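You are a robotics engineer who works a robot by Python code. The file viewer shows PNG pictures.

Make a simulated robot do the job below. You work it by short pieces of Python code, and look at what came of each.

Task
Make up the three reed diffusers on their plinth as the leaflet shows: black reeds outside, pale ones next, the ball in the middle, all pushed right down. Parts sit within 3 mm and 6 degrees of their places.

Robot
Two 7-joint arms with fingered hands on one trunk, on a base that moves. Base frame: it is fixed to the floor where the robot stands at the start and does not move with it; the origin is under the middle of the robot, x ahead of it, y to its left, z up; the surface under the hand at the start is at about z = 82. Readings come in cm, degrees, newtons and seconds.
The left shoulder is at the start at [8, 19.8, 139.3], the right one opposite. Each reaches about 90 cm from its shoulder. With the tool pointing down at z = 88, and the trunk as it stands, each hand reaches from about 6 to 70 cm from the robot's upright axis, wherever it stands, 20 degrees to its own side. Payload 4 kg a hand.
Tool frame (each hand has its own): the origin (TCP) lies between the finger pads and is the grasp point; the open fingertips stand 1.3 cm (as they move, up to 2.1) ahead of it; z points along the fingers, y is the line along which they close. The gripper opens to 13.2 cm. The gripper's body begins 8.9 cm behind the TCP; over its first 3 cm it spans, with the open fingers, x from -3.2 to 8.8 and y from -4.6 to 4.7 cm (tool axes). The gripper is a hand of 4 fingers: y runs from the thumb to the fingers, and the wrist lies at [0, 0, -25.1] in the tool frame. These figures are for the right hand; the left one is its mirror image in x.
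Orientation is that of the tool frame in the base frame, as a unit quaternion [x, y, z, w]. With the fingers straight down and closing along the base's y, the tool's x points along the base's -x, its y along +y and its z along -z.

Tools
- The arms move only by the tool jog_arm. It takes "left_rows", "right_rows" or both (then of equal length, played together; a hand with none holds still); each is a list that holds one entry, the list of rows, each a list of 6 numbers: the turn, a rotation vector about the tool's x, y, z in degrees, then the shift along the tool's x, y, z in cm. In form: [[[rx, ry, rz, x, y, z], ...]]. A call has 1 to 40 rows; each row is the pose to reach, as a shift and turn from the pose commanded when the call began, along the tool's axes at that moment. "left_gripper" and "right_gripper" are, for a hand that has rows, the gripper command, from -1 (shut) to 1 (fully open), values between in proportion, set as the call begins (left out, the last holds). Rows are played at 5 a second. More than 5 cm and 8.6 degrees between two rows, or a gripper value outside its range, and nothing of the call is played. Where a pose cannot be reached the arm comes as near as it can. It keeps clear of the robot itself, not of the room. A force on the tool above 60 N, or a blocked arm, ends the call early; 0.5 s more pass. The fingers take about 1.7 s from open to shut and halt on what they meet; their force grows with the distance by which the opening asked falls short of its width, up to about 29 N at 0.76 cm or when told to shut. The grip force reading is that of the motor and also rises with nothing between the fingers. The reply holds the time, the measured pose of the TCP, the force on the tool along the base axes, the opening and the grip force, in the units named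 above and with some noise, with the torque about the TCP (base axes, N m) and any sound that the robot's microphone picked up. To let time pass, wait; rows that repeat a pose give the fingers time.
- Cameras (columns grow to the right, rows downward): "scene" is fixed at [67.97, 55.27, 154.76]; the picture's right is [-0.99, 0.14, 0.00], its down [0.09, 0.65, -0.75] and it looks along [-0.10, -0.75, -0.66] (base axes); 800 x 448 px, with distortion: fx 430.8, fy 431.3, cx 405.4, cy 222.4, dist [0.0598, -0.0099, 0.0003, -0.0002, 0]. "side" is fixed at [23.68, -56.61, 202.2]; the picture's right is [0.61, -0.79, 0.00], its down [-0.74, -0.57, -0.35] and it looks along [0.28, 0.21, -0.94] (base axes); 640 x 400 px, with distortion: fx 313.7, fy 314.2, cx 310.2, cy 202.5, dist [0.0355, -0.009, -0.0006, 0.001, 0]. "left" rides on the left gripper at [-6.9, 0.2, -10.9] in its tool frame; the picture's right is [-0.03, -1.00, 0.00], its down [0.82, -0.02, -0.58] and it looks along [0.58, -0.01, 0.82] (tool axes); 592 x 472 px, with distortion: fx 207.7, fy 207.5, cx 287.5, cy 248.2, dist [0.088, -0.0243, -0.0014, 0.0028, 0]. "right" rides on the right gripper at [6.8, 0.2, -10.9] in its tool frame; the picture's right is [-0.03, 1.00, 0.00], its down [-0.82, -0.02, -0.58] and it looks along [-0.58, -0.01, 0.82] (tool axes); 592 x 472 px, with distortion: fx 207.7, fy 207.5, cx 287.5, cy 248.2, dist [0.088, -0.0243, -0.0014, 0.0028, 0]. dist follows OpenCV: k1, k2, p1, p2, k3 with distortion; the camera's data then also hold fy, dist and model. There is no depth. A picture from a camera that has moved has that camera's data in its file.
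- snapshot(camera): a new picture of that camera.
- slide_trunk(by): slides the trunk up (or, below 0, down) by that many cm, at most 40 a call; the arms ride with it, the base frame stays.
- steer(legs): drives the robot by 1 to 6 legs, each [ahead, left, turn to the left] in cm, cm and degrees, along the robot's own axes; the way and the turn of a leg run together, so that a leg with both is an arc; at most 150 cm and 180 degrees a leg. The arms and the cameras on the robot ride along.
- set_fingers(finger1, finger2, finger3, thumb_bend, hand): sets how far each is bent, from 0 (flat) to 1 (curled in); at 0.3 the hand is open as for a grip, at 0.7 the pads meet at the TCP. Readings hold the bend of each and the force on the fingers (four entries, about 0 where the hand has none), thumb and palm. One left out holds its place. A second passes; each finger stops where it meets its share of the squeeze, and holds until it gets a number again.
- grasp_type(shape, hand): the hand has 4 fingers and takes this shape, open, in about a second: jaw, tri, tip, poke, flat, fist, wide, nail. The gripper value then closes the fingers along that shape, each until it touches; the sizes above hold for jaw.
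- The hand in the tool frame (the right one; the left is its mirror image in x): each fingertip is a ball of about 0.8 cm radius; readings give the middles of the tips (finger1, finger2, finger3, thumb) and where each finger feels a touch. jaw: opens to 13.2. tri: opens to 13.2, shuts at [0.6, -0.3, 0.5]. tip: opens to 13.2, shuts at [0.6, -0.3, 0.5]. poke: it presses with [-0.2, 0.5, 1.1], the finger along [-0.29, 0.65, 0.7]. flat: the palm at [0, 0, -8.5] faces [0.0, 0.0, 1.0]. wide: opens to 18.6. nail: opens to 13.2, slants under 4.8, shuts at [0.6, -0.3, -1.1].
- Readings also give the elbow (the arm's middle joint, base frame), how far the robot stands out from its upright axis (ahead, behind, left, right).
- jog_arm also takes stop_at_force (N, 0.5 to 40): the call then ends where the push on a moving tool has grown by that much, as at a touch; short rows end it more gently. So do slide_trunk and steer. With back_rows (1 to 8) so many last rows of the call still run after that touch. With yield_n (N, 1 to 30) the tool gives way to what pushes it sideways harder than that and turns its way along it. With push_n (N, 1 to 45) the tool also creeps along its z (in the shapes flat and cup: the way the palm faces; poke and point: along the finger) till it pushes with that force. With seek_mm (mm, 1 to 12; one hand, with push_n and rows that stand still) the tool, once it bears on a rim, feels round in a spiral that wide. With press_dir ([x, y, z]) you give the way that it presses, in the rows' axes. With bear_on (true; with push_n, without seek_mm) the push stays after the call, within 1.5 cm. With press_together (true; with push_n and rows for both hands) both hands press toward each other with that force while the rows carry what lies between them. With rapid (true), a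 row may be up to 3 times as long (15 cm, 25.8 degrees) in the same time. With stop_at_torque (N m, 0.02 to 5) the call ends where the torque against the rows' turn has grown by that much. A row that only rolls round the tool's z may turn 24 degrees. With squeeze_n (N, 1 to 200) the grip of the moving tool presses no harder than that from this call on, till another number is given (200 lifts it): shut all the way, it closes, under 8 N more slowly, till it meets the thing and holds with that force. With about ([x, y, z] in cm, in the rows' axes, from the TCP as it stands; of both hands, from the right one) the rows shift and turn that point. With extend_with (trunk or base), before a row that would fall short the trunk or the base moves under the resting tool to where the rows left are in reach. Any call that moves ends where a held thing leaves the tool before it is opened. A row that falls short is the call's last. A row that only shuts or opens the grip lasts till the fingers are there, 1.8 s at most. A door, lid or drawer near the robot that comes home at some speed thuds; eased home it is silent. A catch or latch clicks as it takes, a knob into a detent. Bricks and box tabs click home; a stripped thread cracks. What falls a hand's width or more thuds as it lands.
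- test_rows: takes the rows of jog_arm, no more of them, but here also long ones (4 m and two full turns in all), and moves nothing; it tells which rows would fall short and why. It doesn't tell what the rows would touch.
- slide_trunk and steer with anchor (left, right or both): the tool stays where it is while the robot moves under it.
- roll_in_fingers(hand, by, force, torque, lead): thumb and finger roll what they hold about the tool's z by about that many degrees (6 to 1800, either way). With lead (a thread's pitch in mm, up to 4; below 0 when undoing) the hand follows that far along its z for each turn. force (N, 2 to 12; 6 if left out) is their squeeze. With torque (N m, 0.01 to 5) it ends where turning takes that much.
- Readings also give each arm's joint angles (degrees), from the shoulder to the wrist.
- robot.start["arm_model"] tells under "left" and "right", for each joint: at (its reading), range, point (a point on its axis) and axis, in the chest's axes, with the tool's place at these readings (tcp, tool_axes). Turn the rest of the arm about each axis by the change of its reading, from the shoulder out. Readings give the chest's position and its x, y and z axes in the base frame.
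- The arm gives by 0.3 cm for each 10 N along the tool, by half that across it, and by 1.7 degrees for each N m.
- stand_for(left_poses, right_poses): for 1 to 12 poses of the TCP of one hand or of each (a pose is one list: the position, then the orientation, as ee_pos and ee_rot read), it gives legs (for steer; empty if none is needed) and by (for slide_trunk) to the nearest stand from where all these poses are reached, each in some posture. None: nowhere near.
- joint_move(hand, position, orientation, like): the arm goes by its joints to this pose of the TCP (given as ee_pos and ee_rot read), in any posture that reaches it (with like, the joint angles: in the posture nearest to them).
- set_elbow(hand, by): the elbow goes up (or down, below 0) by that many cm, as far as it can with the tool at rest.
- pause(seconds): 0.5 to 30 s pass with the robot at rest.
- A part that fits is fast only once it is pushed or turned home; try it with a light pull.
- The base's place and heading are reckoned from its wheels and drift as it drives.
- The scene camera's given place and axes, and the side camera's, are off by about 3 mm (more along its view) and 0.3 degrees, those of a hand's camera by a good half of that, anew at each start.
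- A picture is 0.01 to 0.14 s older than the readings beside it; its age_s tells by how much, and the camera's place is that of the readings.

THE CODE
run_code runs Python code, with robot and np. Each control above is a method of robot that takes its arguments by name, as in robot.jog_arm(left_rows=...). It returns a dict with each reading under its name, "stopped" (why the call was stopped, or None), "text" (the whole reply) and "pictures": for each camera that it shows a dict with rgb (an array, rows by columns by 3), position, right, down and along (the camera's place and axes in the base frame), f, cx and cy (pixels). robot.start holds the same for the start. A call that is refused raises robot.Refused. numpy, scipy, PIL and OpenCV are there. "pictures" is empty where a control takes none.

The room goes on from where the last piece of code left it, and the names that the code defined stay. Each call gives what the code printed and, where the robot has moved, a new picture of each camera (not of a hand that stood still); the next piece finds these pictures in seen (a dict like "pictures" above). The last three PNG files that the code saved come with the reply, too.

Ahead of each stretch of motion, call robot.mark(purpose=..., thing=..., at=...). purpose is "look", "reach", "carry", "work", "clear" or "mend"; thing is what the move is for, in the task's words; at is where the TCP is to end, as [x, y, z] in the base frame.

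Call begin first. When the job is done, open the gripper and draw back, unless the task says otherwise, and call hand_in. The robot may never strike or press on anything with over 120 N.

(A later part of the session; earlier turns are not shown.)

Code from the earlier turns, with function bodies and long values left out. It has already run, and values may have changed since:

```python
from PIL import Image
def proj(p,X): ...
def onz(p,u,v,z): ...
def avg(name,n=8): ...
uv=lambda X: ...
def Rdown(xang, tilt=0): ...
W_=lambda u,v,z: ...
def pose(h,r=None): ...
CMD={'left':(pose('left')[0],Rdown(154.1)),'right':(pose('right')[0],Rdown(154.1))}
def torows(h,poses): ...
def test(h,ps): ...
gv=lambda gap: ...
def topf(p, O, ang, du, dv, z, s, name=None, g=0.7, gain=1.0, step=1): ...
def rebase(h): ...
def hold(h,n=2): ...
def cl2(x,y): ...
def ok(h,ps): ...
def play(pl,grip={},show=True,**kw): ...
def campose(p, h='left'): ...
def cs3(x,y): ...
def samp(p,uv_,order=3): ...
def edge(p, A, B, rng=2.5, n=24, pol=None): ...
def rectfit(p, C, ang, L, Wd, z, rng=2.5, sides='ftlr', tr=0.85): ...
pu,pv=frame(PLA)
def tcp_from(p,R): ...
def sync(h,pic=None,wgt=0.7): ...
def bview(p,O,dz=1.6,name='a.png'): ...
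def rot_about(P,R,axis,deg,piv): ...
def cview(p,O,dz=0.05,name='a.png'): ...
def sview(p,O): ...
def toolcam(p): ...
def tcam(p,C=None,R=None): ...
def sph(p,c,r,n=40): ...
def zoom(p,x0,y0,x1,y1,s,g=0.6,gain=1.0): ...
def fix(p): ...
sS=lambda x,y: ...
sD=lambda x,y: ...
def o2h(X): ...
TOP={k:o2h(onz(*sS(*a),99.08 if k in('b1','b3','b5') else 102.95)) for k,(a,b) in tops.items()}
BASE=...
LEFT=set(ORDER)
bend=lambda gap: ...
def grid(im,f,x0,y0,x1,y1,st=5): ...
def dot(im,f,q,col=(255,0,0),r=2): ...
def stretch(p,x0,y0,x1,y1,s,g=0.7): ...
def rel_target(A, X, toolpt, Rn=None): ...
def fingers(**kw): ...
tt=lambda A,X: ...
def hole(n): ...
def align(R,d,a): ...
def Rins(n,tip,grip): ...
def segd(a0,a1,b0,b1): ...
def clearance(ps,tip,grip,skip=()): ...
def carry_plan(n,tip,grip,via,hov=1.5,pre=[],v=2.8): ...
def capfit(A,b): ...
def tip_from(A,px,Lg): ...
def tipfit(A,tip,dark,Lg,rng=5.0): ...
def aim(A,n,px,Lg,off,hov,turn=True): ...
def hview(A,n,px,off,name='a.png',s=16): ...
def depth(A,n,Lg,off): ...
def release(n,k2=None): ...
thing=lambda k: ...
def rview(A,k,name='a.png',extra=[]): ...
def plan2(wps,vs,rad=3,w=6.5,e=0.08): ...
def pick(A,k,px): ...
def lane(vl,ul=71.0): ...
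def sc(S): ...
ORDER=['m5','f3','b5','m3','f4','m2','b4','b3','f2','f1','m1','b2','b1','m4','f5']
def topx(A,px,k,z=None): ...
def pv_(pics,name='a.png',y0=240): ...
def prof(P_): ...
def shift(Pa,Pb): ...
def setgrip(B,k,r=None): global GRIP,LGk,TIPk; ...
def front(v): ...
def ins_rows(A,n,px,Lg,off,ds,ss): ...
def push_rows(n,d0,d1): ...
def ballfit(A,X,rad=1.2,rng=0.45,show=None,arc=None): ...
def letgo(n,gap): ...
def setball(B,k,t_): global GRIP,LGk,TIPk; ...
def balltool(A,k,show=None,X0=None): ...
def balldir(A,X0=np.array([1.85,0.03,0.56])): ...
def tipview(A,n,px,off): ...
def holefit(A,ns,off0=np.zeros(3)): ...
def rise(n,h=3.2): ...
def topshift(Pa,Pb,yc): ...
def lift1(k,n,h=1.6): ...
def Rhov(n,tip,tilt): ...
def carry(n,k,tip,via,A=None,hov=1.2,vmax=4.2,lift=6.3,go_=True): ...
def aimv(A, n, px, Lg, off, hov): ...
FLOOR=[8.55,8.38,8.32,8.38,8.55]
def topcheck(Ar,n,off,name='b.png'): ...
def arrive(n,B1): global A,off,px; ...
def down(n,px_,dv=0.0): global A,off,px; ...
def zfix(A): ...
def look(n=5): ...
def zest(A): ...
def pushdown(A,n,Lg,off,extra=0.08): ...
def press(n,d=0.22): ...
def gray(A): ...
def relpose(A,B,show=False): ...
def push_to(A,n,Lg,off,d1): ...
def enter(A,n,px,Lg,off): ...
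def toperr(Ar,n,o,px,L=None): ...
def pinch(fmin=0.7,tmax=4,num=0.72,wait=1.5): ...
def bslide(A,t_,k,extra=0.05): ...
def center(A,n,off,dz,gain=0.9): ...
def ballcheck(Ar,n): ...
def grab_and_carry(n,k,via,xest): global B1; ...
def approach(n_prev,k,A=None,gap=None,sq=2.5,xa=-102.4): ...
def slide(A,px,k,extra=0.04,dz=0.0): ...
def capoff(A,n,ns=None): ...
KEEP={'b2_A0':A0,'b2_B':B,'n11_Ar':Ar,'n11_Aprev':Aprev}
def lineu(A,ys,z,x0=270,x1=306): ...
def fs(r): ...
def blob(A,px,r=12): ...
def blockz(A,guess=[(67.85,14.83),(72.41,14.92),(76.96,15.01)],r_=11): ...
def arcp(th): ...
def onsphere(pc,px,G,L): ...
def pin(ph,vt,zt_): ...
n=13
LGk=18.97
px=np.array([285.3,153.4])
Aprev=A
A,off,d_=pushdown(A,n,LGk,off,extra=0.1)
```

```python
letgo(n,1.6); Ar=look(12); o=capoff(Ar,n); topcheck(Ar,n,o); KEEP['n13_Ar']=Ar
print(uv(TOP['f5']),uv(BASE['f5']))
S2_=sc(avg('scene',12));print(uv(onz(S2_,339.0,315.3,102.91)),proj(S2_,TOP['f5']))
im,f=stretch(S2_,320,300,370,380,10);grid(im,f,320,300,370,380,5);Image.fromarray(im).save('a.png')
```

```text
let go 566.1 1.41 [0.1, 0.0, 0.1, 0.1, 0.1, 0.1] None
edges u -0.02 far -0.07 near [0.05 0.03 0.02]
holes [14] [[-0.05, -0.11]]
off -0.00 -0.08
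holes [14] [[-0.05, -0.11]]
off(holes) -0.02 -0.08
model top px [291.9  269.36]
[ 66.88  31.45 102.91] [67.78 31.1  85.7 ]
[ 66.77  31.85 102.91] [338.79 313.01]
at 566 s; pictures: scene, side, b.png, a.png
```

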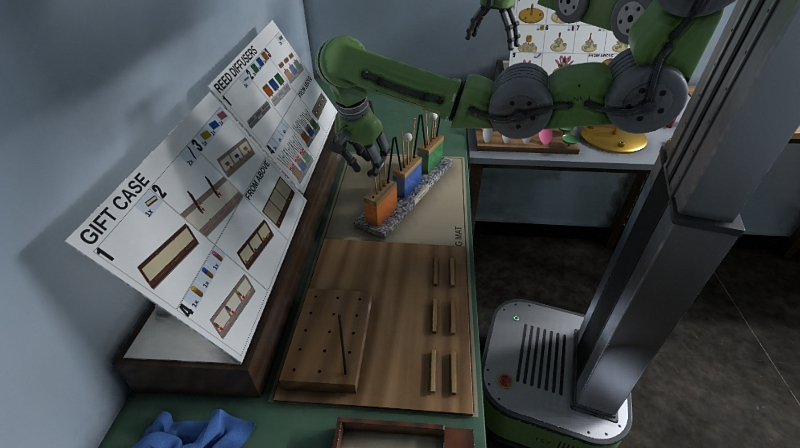

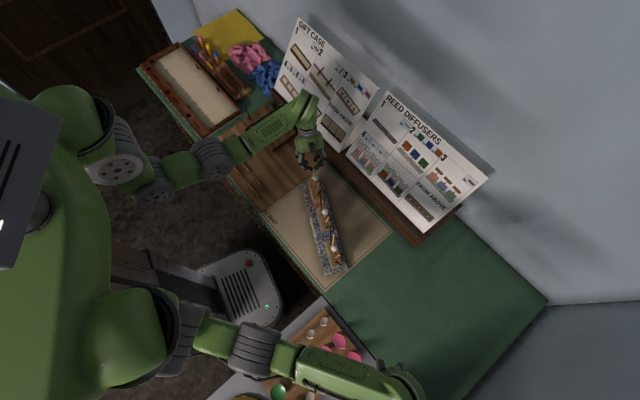

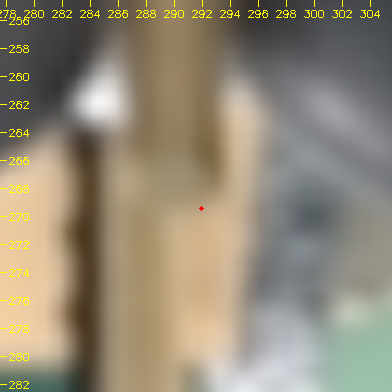

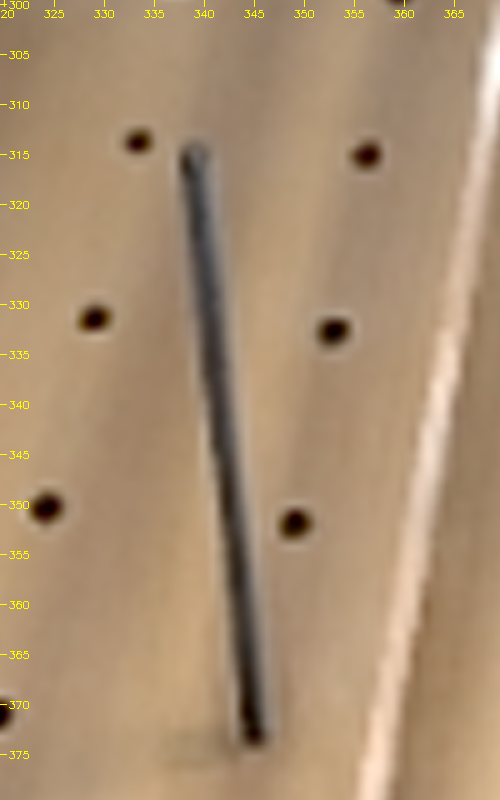

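```python
toperr(Ar,n,o,(289.8,267.3))
TOP['f5']=W_(66.9,31.55,102.91);BASE['f5']=W_(67.72,31.0,85.7)
n_prev=13;n=14;k=ORDER[n];print(k,LEFT)
r=approach(n_prev,k,Ar)
if r is not None:
    A0=look(10); rview(A0,k)
```

```text
top error u -0.14 t 0.19 in tool [ 1.88 -0.12 -0.81]
f5 {'f5'}
left t 571.2 stop None P [ 71.98  17.3  102.27] xang -102.0 z [0.0, 0.0, -1.0] F [0.3, -0.3, 0.2] gap 1.51 grip 0.0 q [47.4, 12.8, 59.1, 29.3, 135.5, 126.1, -78.2]
   err [-0.6  -0.1   0.01] [0.   0.   0.38]
top px [292.26 254.03]
at 571 s; pictures: scene, left, side, a.png
```

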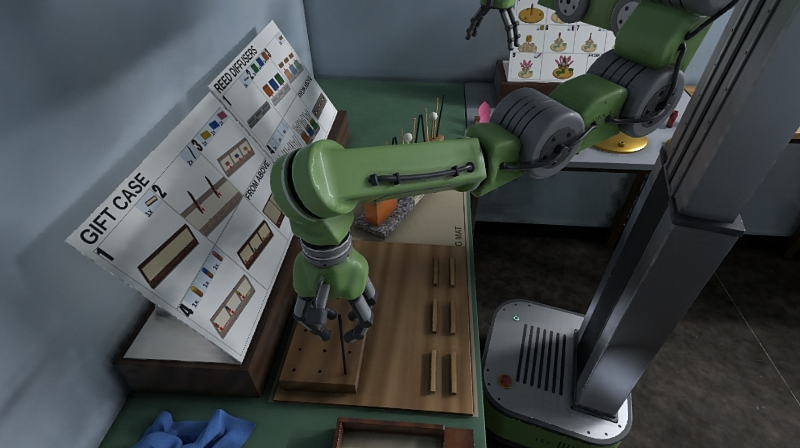

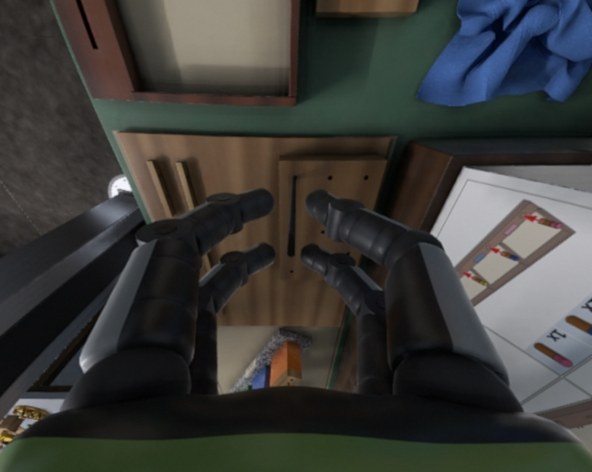

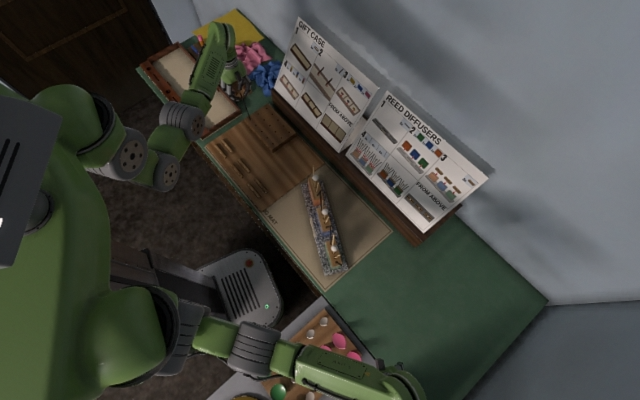

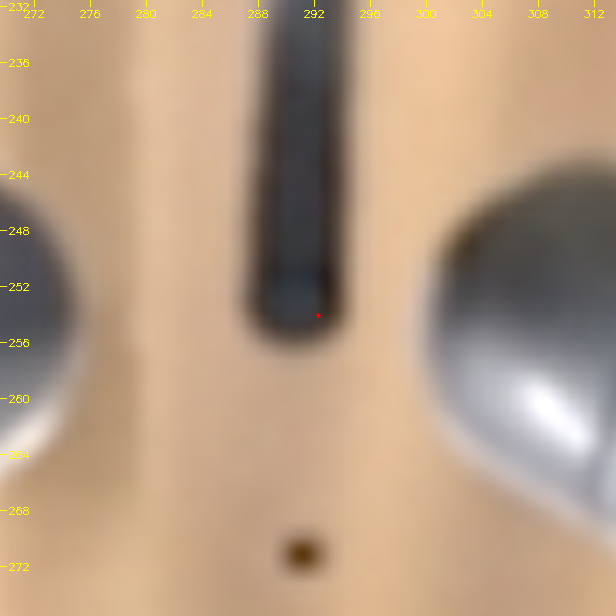

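```python
_rp=relpose
def relpose(A,B,show=False):
    try: return _rp(A,B)
    except Exception as e: print('relpose failed',e);return B['tcp']
B=slide(A0,(290.8,253.3),k,extra=0.06,dz=0.0)
```

```text
top in tool [ 0.9  -0.15 -0.67] at pinch [ 0.94 -0.21  0.45] z 102.24
n 27 med res 0.15 dcam [-0.15  0.09 -0.05] rot [ 0.06 -0.17  0.09] sd z 0.058
z chained 102.22 read 102.28
z 102.25 target px [287.58 263.86]
at 572 s; pictures: scene, left, side, a.png
```

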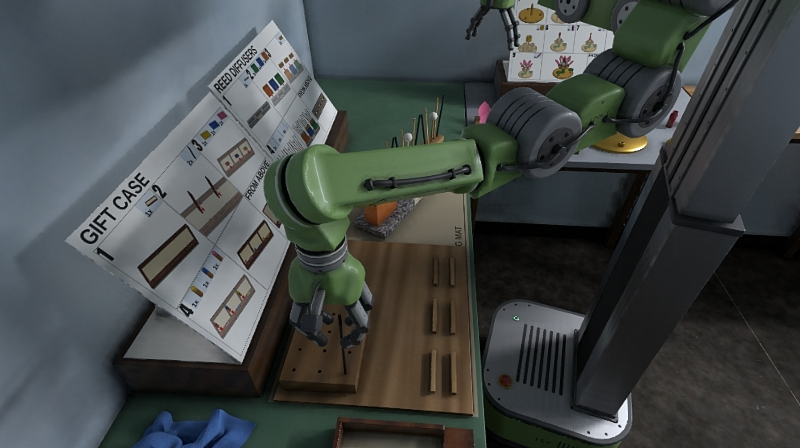

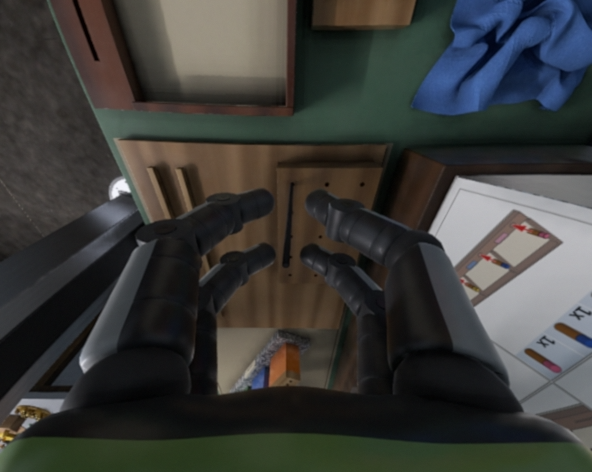

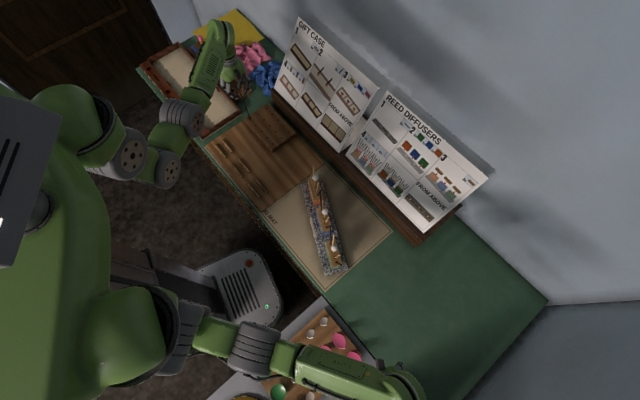

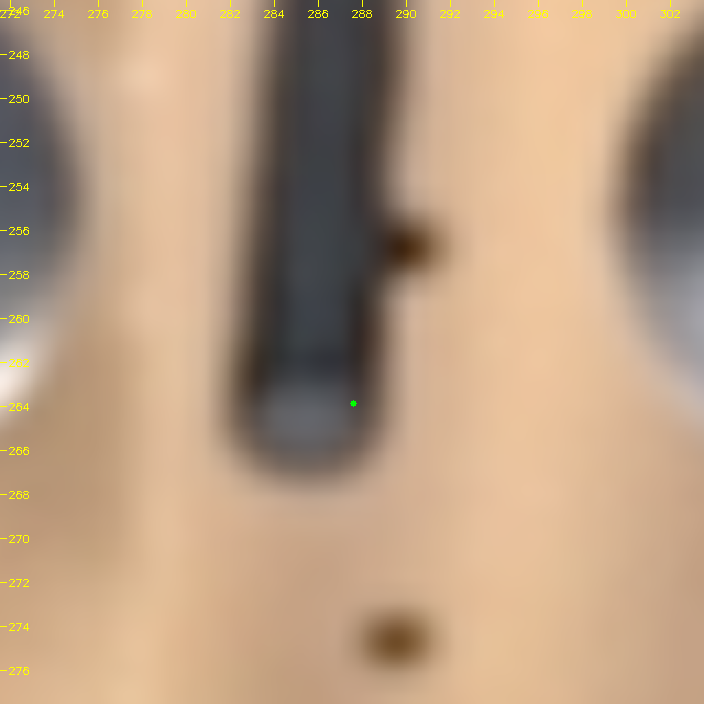

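```python
t_,g_=topx(B,(285.5,264.8),k)
via=[(W_(68.3,22,91.0),3.0),(W_(70.3,6,93.3),4.0),(W_(71.3,-2,94.4),3.4)]
grab_and_carry(n,k,via,g_[0])
```

```text
top in tool [ 1.82  0.15 -0.66] at pinch [1.85 0.09 0.45] z 102.25
pinch 574.7 0 [0.0, 1.2, 1.1, 0.0, 0.1, 0.1] [[1.85, 0.94, 0.45], [1.79, -0.92, 0.38]] [None, [1.9, 0.28, 0.41], [1.87, -0.19, 0.42], None]
x 1.868
grip [1.89 0.02 0.46] LG 19.01 tip [ 2.43 -0.77 19.45]
22 {13: 0.82, 'caps': 1.2, 12: 2.67, 11: 4.95}
left t 579.5 stop None P [ 67.54 -22.5  112.1 ] xang -127.0 z [-0.0296, -0.0393, -0.9988] F [0.2, -0.5, -0.4] gap 1.8 grip 1.1 q [1.7, 5.8, 79.8, 27.1, 122.2, 148.9, -72.6]
   err [ 0.42  0.03 -0.1 ] [-0.06 -0.04  0.53]
    ['left_touch: [-, [1.87, 0.28, 0.33], [1.9, -0.17, 0.42], -]']
[0.0, 1.1, 0.9, 0.1, 0.0, 0.0] [None, [1.87, 0.28, 0.33], [1.9, -0.17, 0.42], None]
edges u -0.03 far -0.65 near [0.09 0.05 0.03]
off -0.03 0.05
pred tip px [287.62 177.44]
fit [290.9  175.54]
at 579 s; pictures: scene, left, side, a.png, c.png, b.png
```

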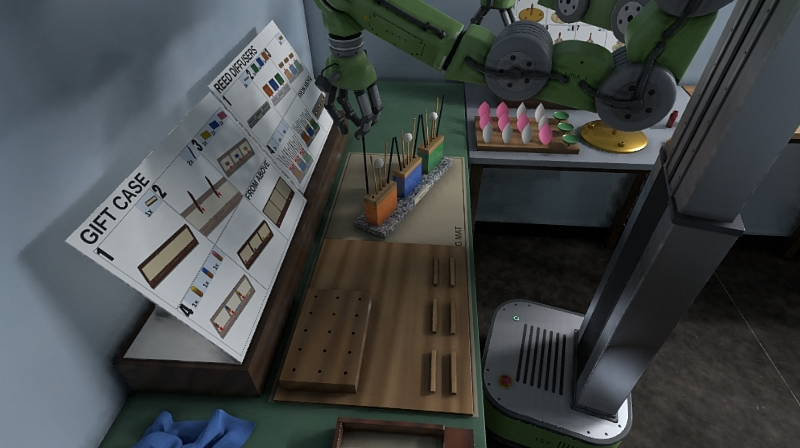

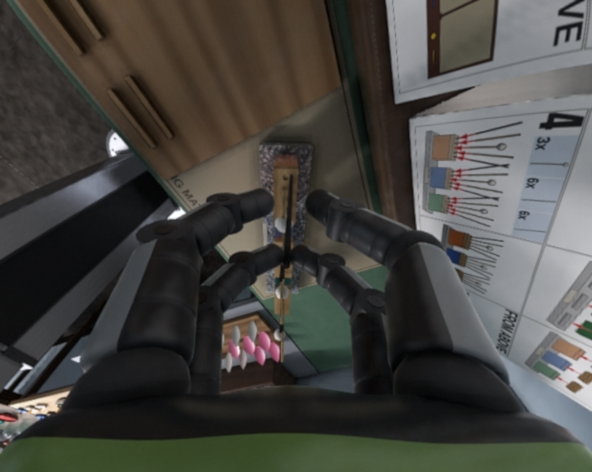

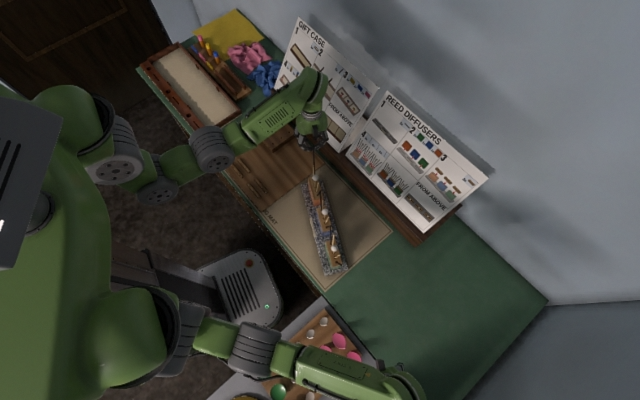

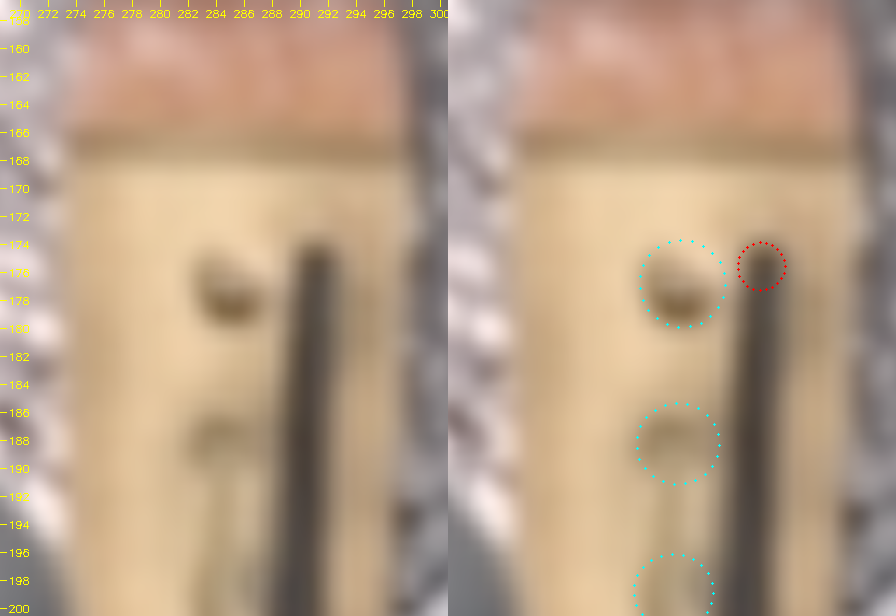

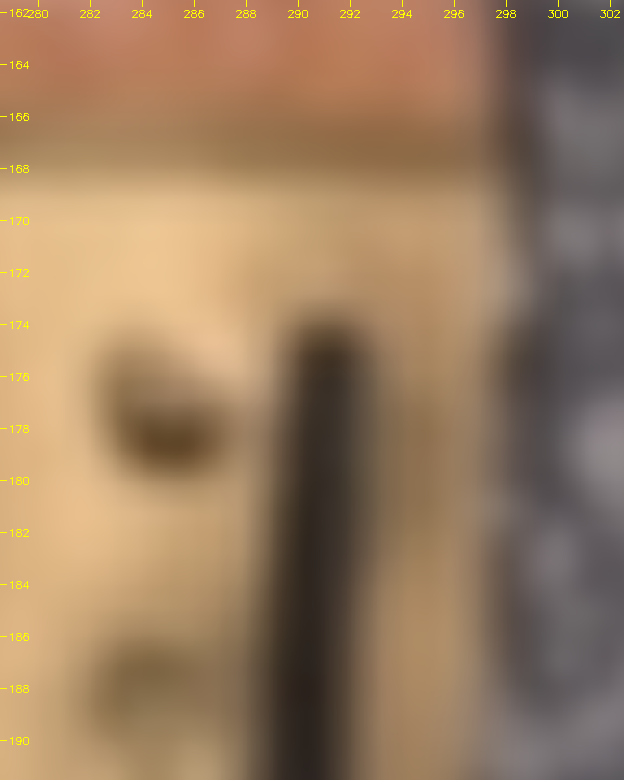

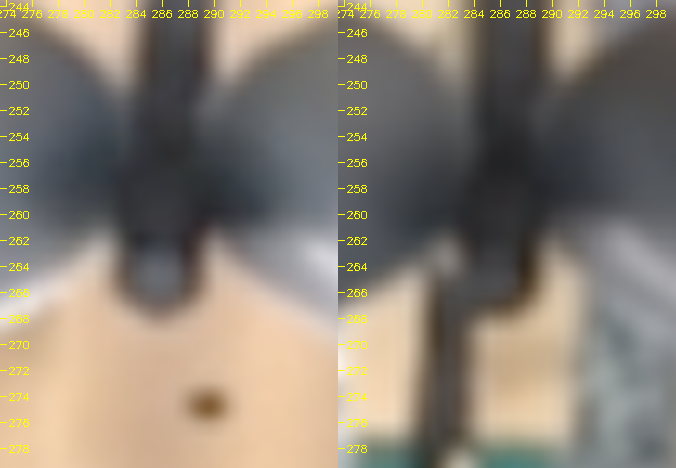

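```python
off=off-0.04*pu
down(n,(291.0,175.5),-0.06)
print(tipfit(A,tip_from(A,(291.0,175.5),LGk),True,LGk))
```

```text
tip tool [ 2.16 -0.47 19.46] height 1.05 lateral u 0.87 v 0.57 tilt u -1.6 v 3.7
[0.1, 1.1, 1.1, 0.0, 0.0, 0.0] [None, [1.91, 0.34, 0.43], [1.89, -0.21, 0.4], None]
edges u -0.09 far -0.71 near [0.13 0.12 0.13]
off -0.09 0.13
tip tool [ 2.16 -0.47 19.46] height 0.49 lateral u -0.05 v -0.05 tilt u -1.5 v 3.8
[290.92 175.  ]
at 581 s; pictures: scene, left, side, a.png, c.png
```

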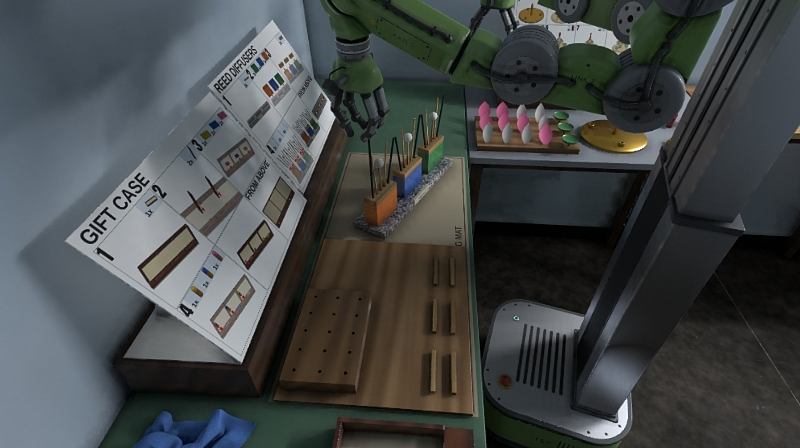

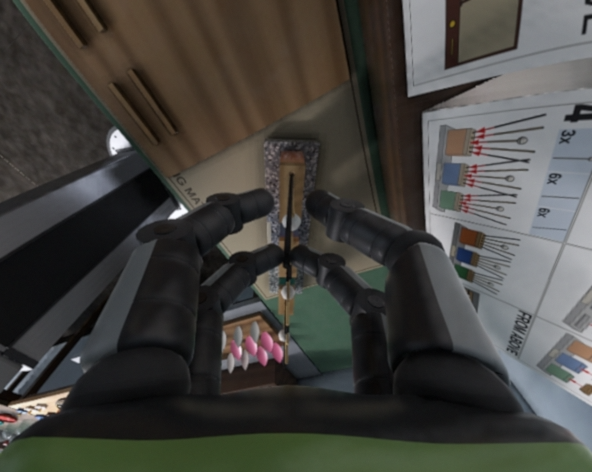

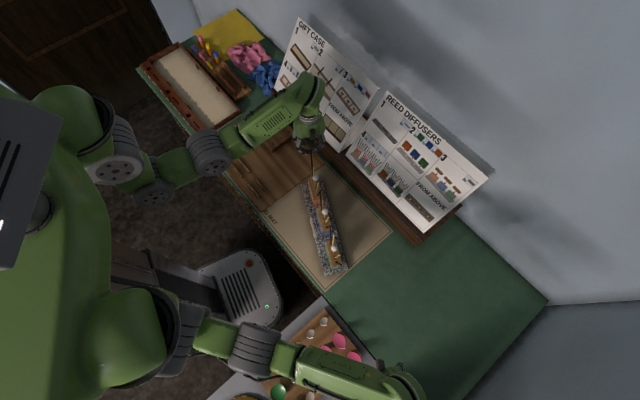

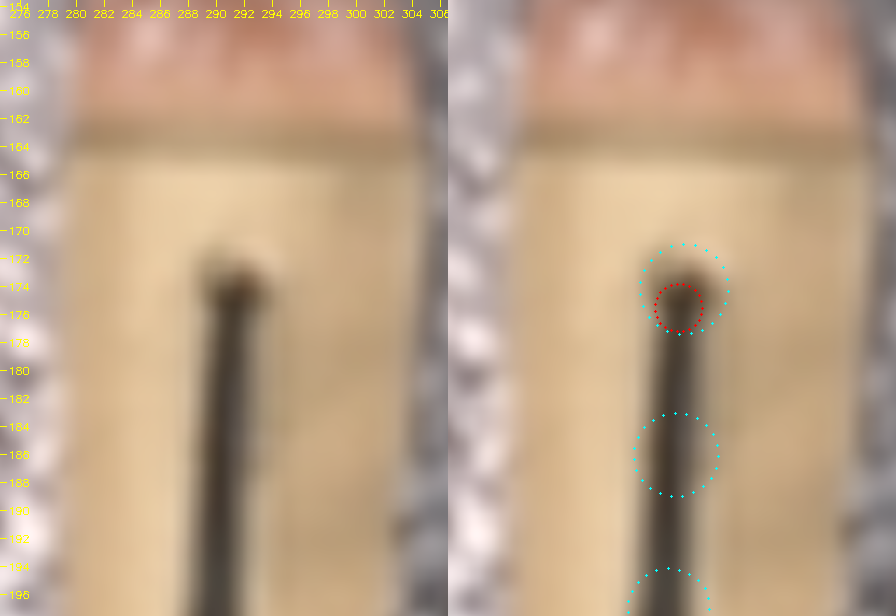

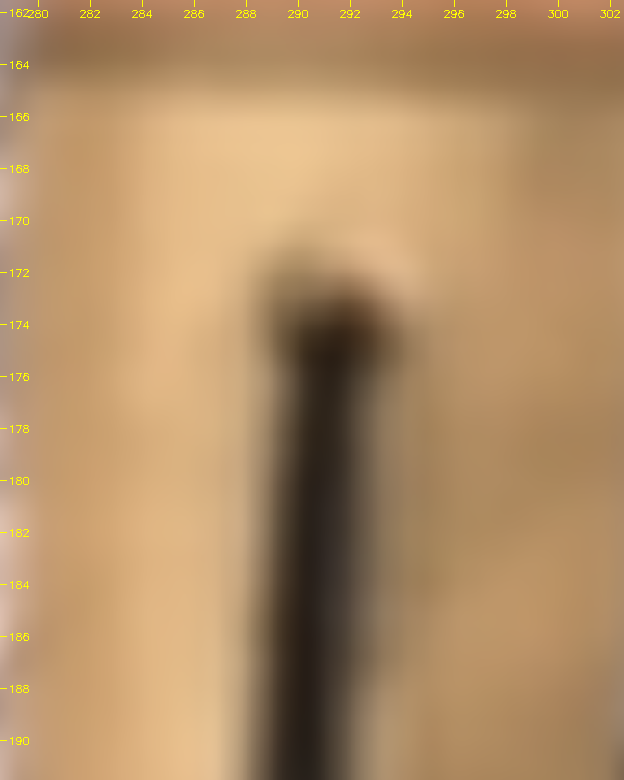

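```python
off=off+0.03*pv
px=np.array([291.0,175.4]); Aprev=A; A,off=enter(A,n,px,LGk,off); pv_([Aprev,A],'b.png',y0=244)
```

```text
None [0.1, 1.1, 1.0, 0.0, 0.0, 0.0] [None, [1.85, 0.23, 0.41], [1.86, -0.17, 0.42], None]
edges u -0.00 far 0.05 near [0.1  0.1  0.07]
off -0.00 0.10
depth 1.63 grip lateral u -0.07 t 0.01
at 584 s; pictures: scene, left, side, a.png, b.png
```

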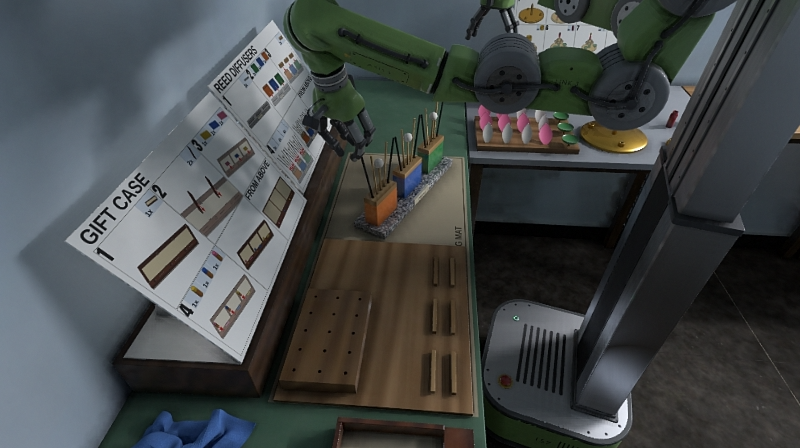

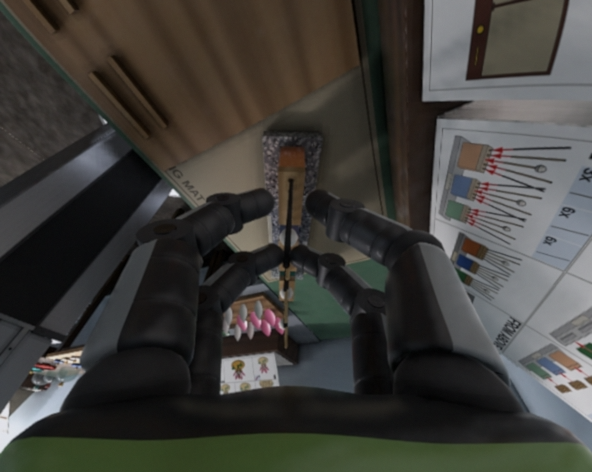

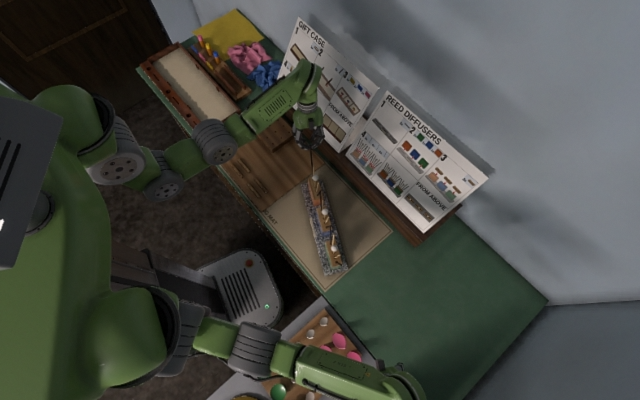

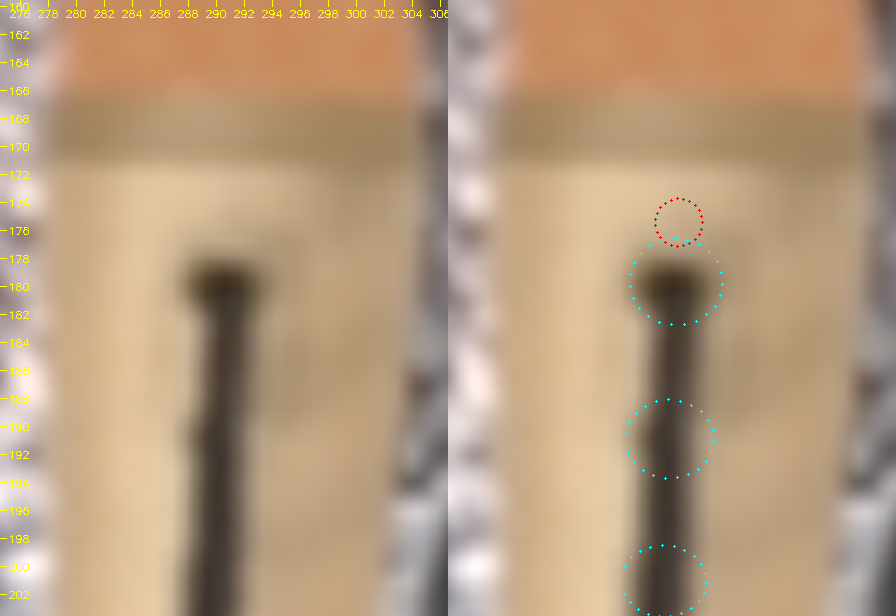

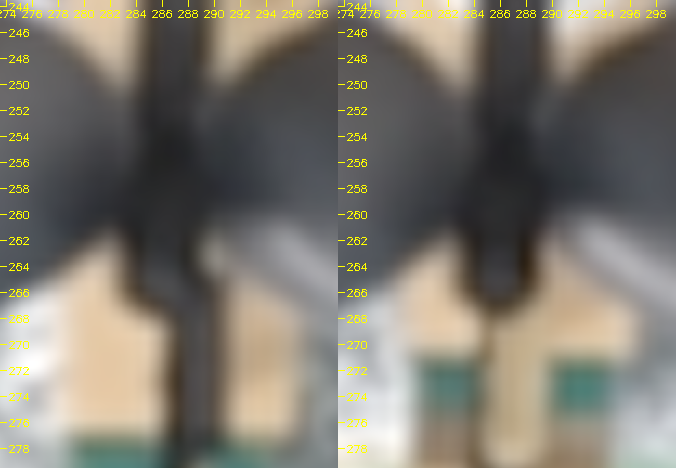

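```python
off=off-0.05*pv
Aprev=A; A,off,d_=pushdown(A,n,LGk,off,extra=0.06); pv_([Aprev,A],'b.png',y0=244); hview(A,n,px,off,s=14)
```

```text
None [0.0, 1.0, 0.9, 0.1, 0.0, 0.1] [None, [1.86, 0.27, 0.42], [1.99, -0.24, 0.42], None] [0.3, 0.5, -0.1]
edges u 0.12 far 0.41 near [0.15 0.15 0.15]
off 0.12 0.15
depth 8.57 grip lateral u -0.02 t -0.11
at 587 s; pictures: scene, left, side, b.png, a.png
```

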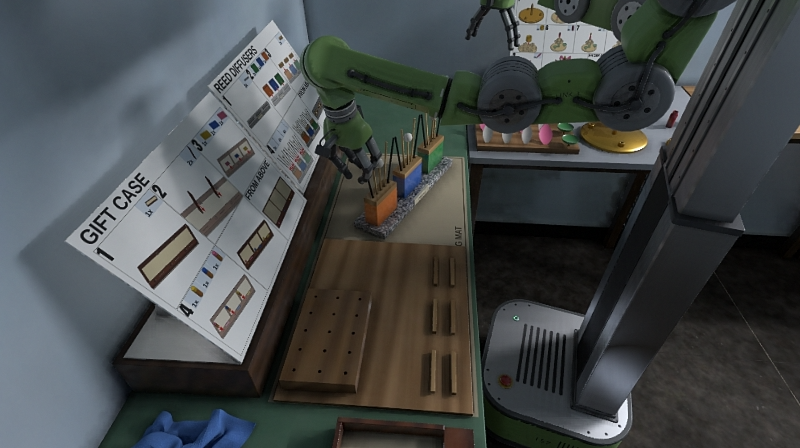

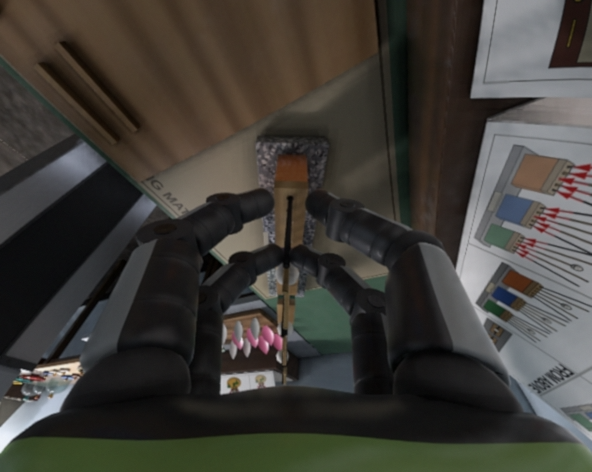

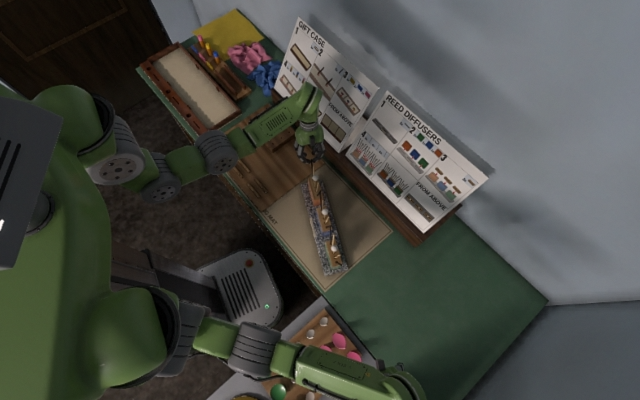

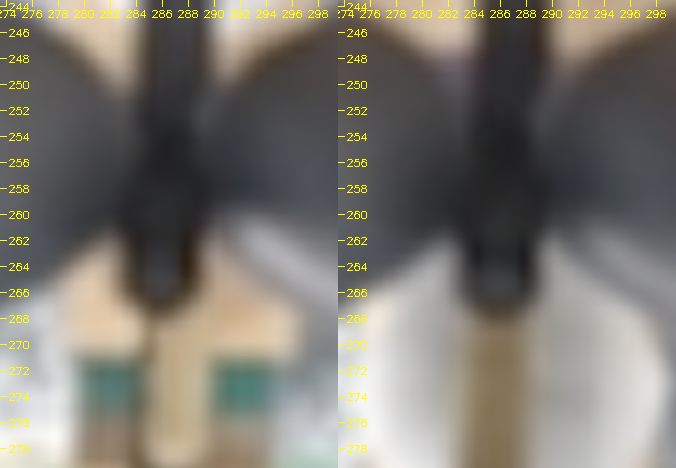

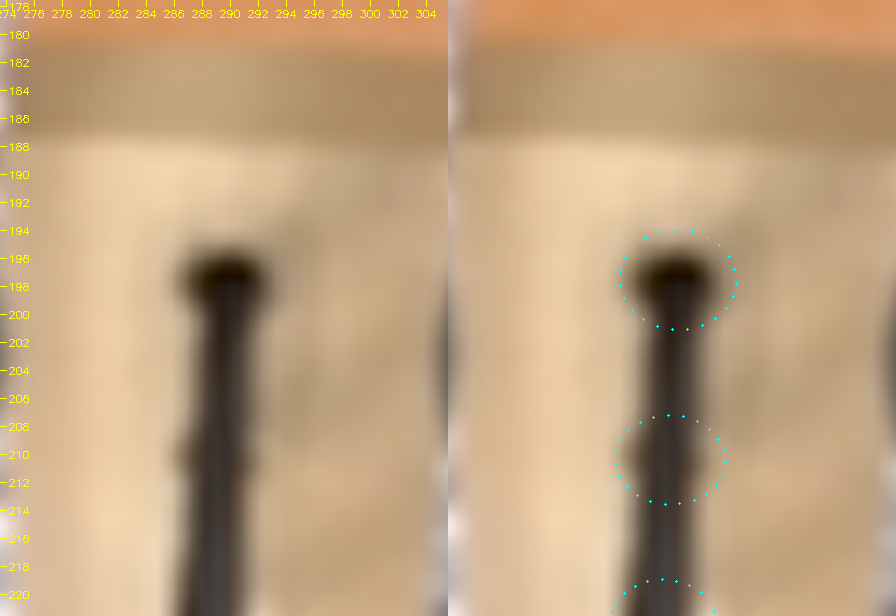

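```python
off=off-0.06*pv-0.04*pu
Aprev=A
A,off=center(A,n,off,0.11,gain=0.5)
pv_([Aprev,A],'b.png',y0=244);print(topshift(Aprev,A,266))
```

```text
None [0.0, 1.0, 1.1, 0.0, 0.1, 0.0] [None, [1.85, 0.36, 0.39], [1.85, -0.16, 0.51], None]
edges u -0.09 far 0.31 near [0.04 0.03 0.03]
off -0.09 0.03
depth 8.53 grip lateral u 0.00 t -0.05
(np.float64(0.18), np.float64(0.96))
at 588 s; pictures: scene, side, b.png
```

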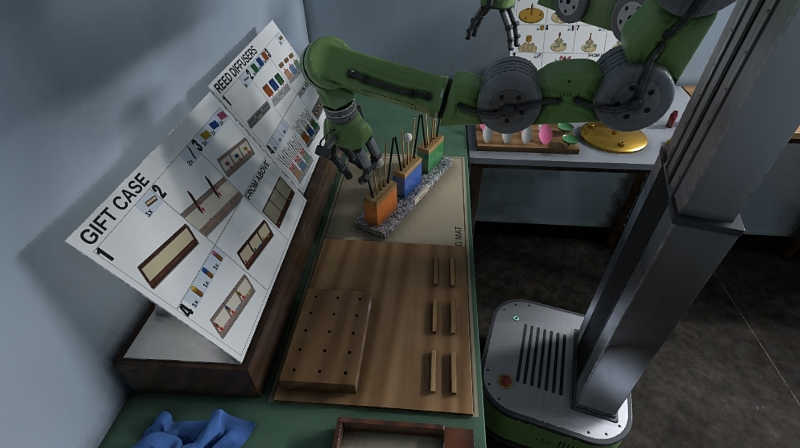

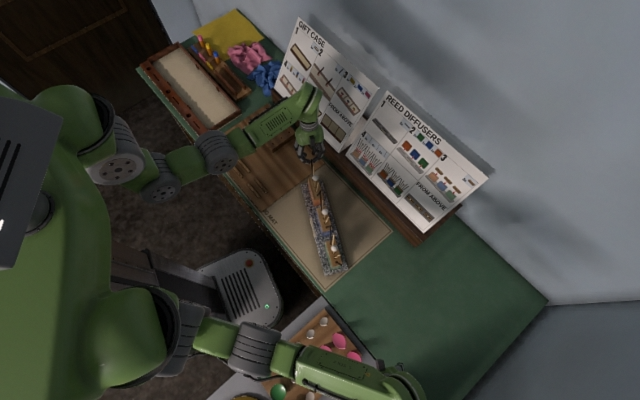

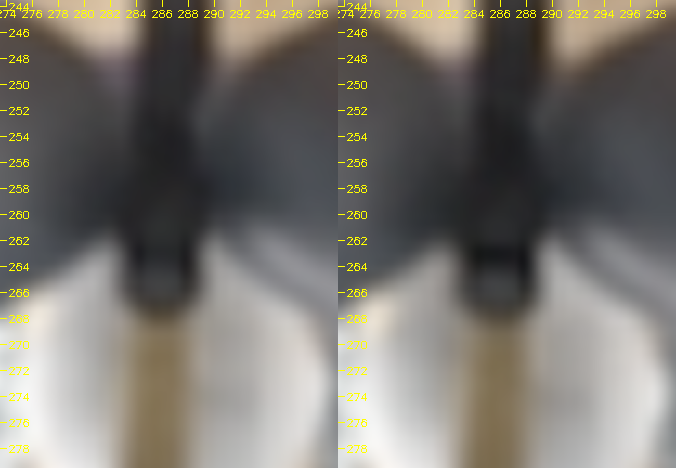

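```python
Aprev=A;P,R=CMD['left'];a=hole(n)[1]
r=play({'left':[(P-0.08*a,R),(P-0.15*a,R)]},show=False);print(r['stopped'],r['left_finger forces'],r.get('left_touch'))
A=look(12);off=capoff(A,n);depth(A,n,LGk,off)
pv_([Aprev,A],'b.png',y0=244);print(topshift(Aprev,A,266))
```

```text
None [0.1, 1.1, 1.1, 0.0, 0.0, 0.0] [None, [2.02, 0.32, 0.37], [2.02, -0.24, 0.37], None]
edges u -0.07 far 0.56 near [0.09 0.07 0.07]
off -0.07 0.07
depth 8.82 grip lateral u 0.00 t -0.08
(np.float64(1.98), np.float64(0.49))
at 589 s; pictures: scene, side, b.png
```

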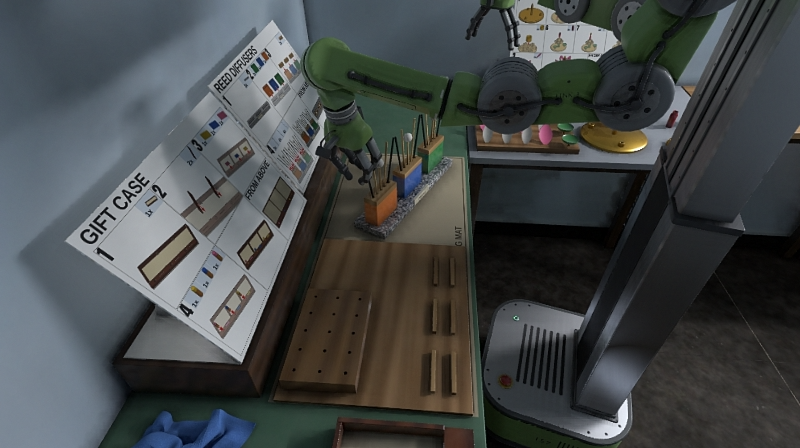

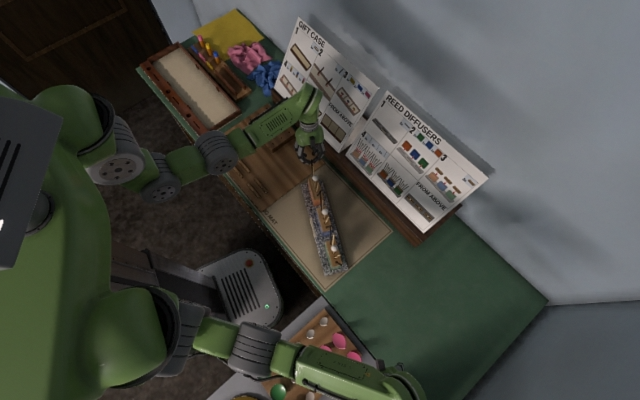

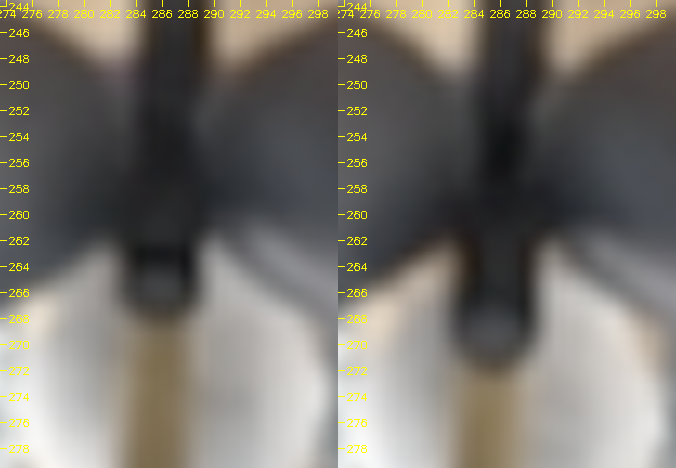

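```python
letgo(n,1.6); Ar=look(12); o=capoff(Ar,n)-0.06*pv-0.04*pu; topcheck(Ar,n,o); KEEP['n14_Ar']=Ar
Image.fromarray(stretch(Ar,240,120,340,400,4)[0]).save('a.png')
```

```text
let go 589.5 1.44 [0.0, 0.1, 0.1, 0.0, 0.1, 0.1] None
edges u -0.07 far 0.42 near [0.1  0.09 0.07]
off -0.07 0.09
model top px [286.95 266.65]
at 589 s; pictures: scene, left, side, b.png, a.png
```

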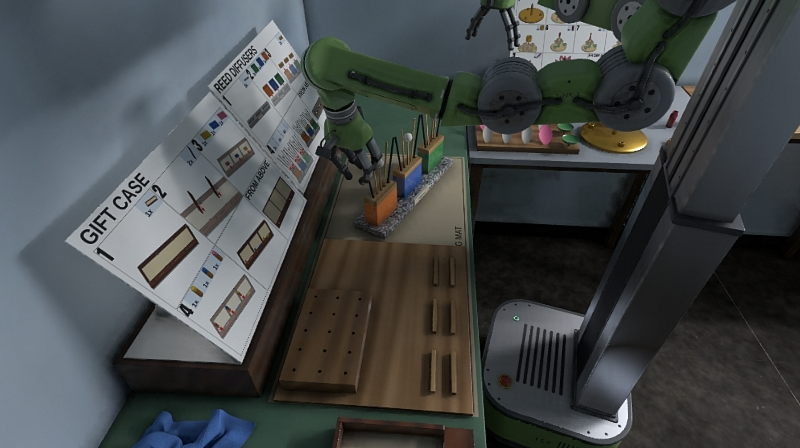

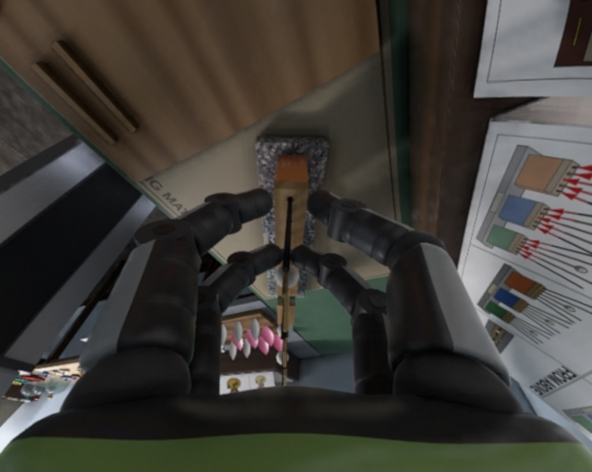

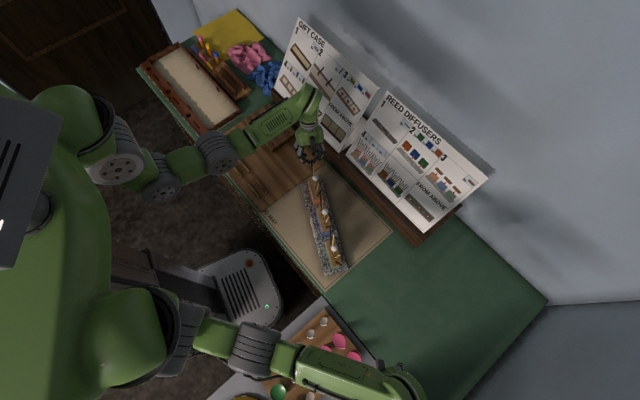

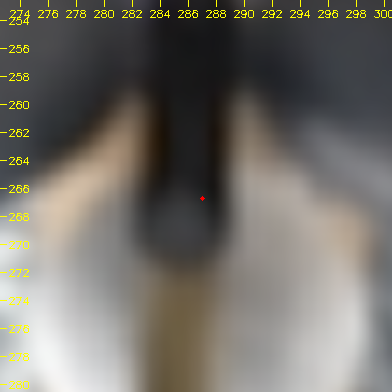

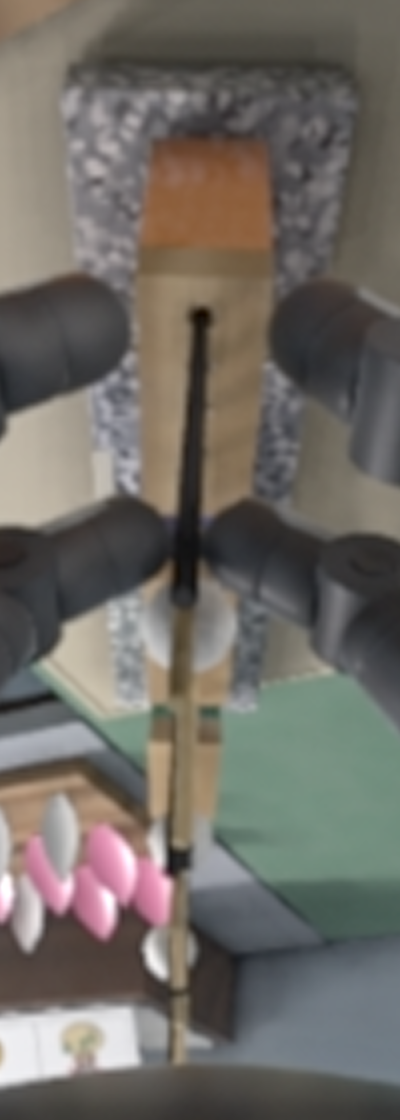

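```python
toperr(Ar,n,o,(285.4,269.0))
CMD['left']=(0.5*(Ar['tcp']+pose('left')[0]),CMD['left'][1])
P,R=CMD['left'];a=hole(n)[1]
done=False
for E,xa in [(W_(46,40,104),-80),(W_(48,42,104),-90),(W_(52,38,106),-95)]:
    wps=[(P+4.5*a,R),(W_(68,6,108),Rdown(-112)),(W_(57,27,107),Rdown(0.5*(xa-105))),(E,Rdown(xa))]
    ps=plan2(wps,[1.4,2.4,4.2,4.2,2.5],rad=3,e=0.1)
    if ok('left',ps): done=True;break
if done:
    robot.mark(purpose='clear',thing='reed diffusers',at=[float(x) for x in E])
    r=play({'left':ps},{'left':1.0})
    S3_=sc(avg('scene',24));D3_=avg('side',24)
    im,f=stretch(S3_,340,85,470,245,7);grid(im,f,340,85,470,245,10);raw=im.copy()
    for i in range(15):
        H,a=hole(i);L_=7.7 if i%5==2 else 20.08-FLOOR[i%5]
        dot(im,f,proj(S3_,H+L_*a)+np.array([1.6,1.0]),(255,0,0),2)
    Image.fromarray(im).save('a.png')
    Image.fromarray(stretch(D3_,285,150,375,290,7)[0]).save('b.png')
```

```text
top error u -0.09 t -0.19 in tool [ 2.    0.15 -0.85]
left t 594.3 stop None P [ 53.33  29.   104.17] xang -79.4 z [0.0003, -0.0028, -1.0] F [0.1, 0.1, 0.5] gap 13.09 grip 0.1 q [72.4, -16.6, 82.9, 41.4, 128.0, 137.6, -88.1]
   err [-0.19 -0.19  0.17] [-0.16 -0.01  0.62]
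at 594 s; pictures: scene, left, side, a.png, b.png
```

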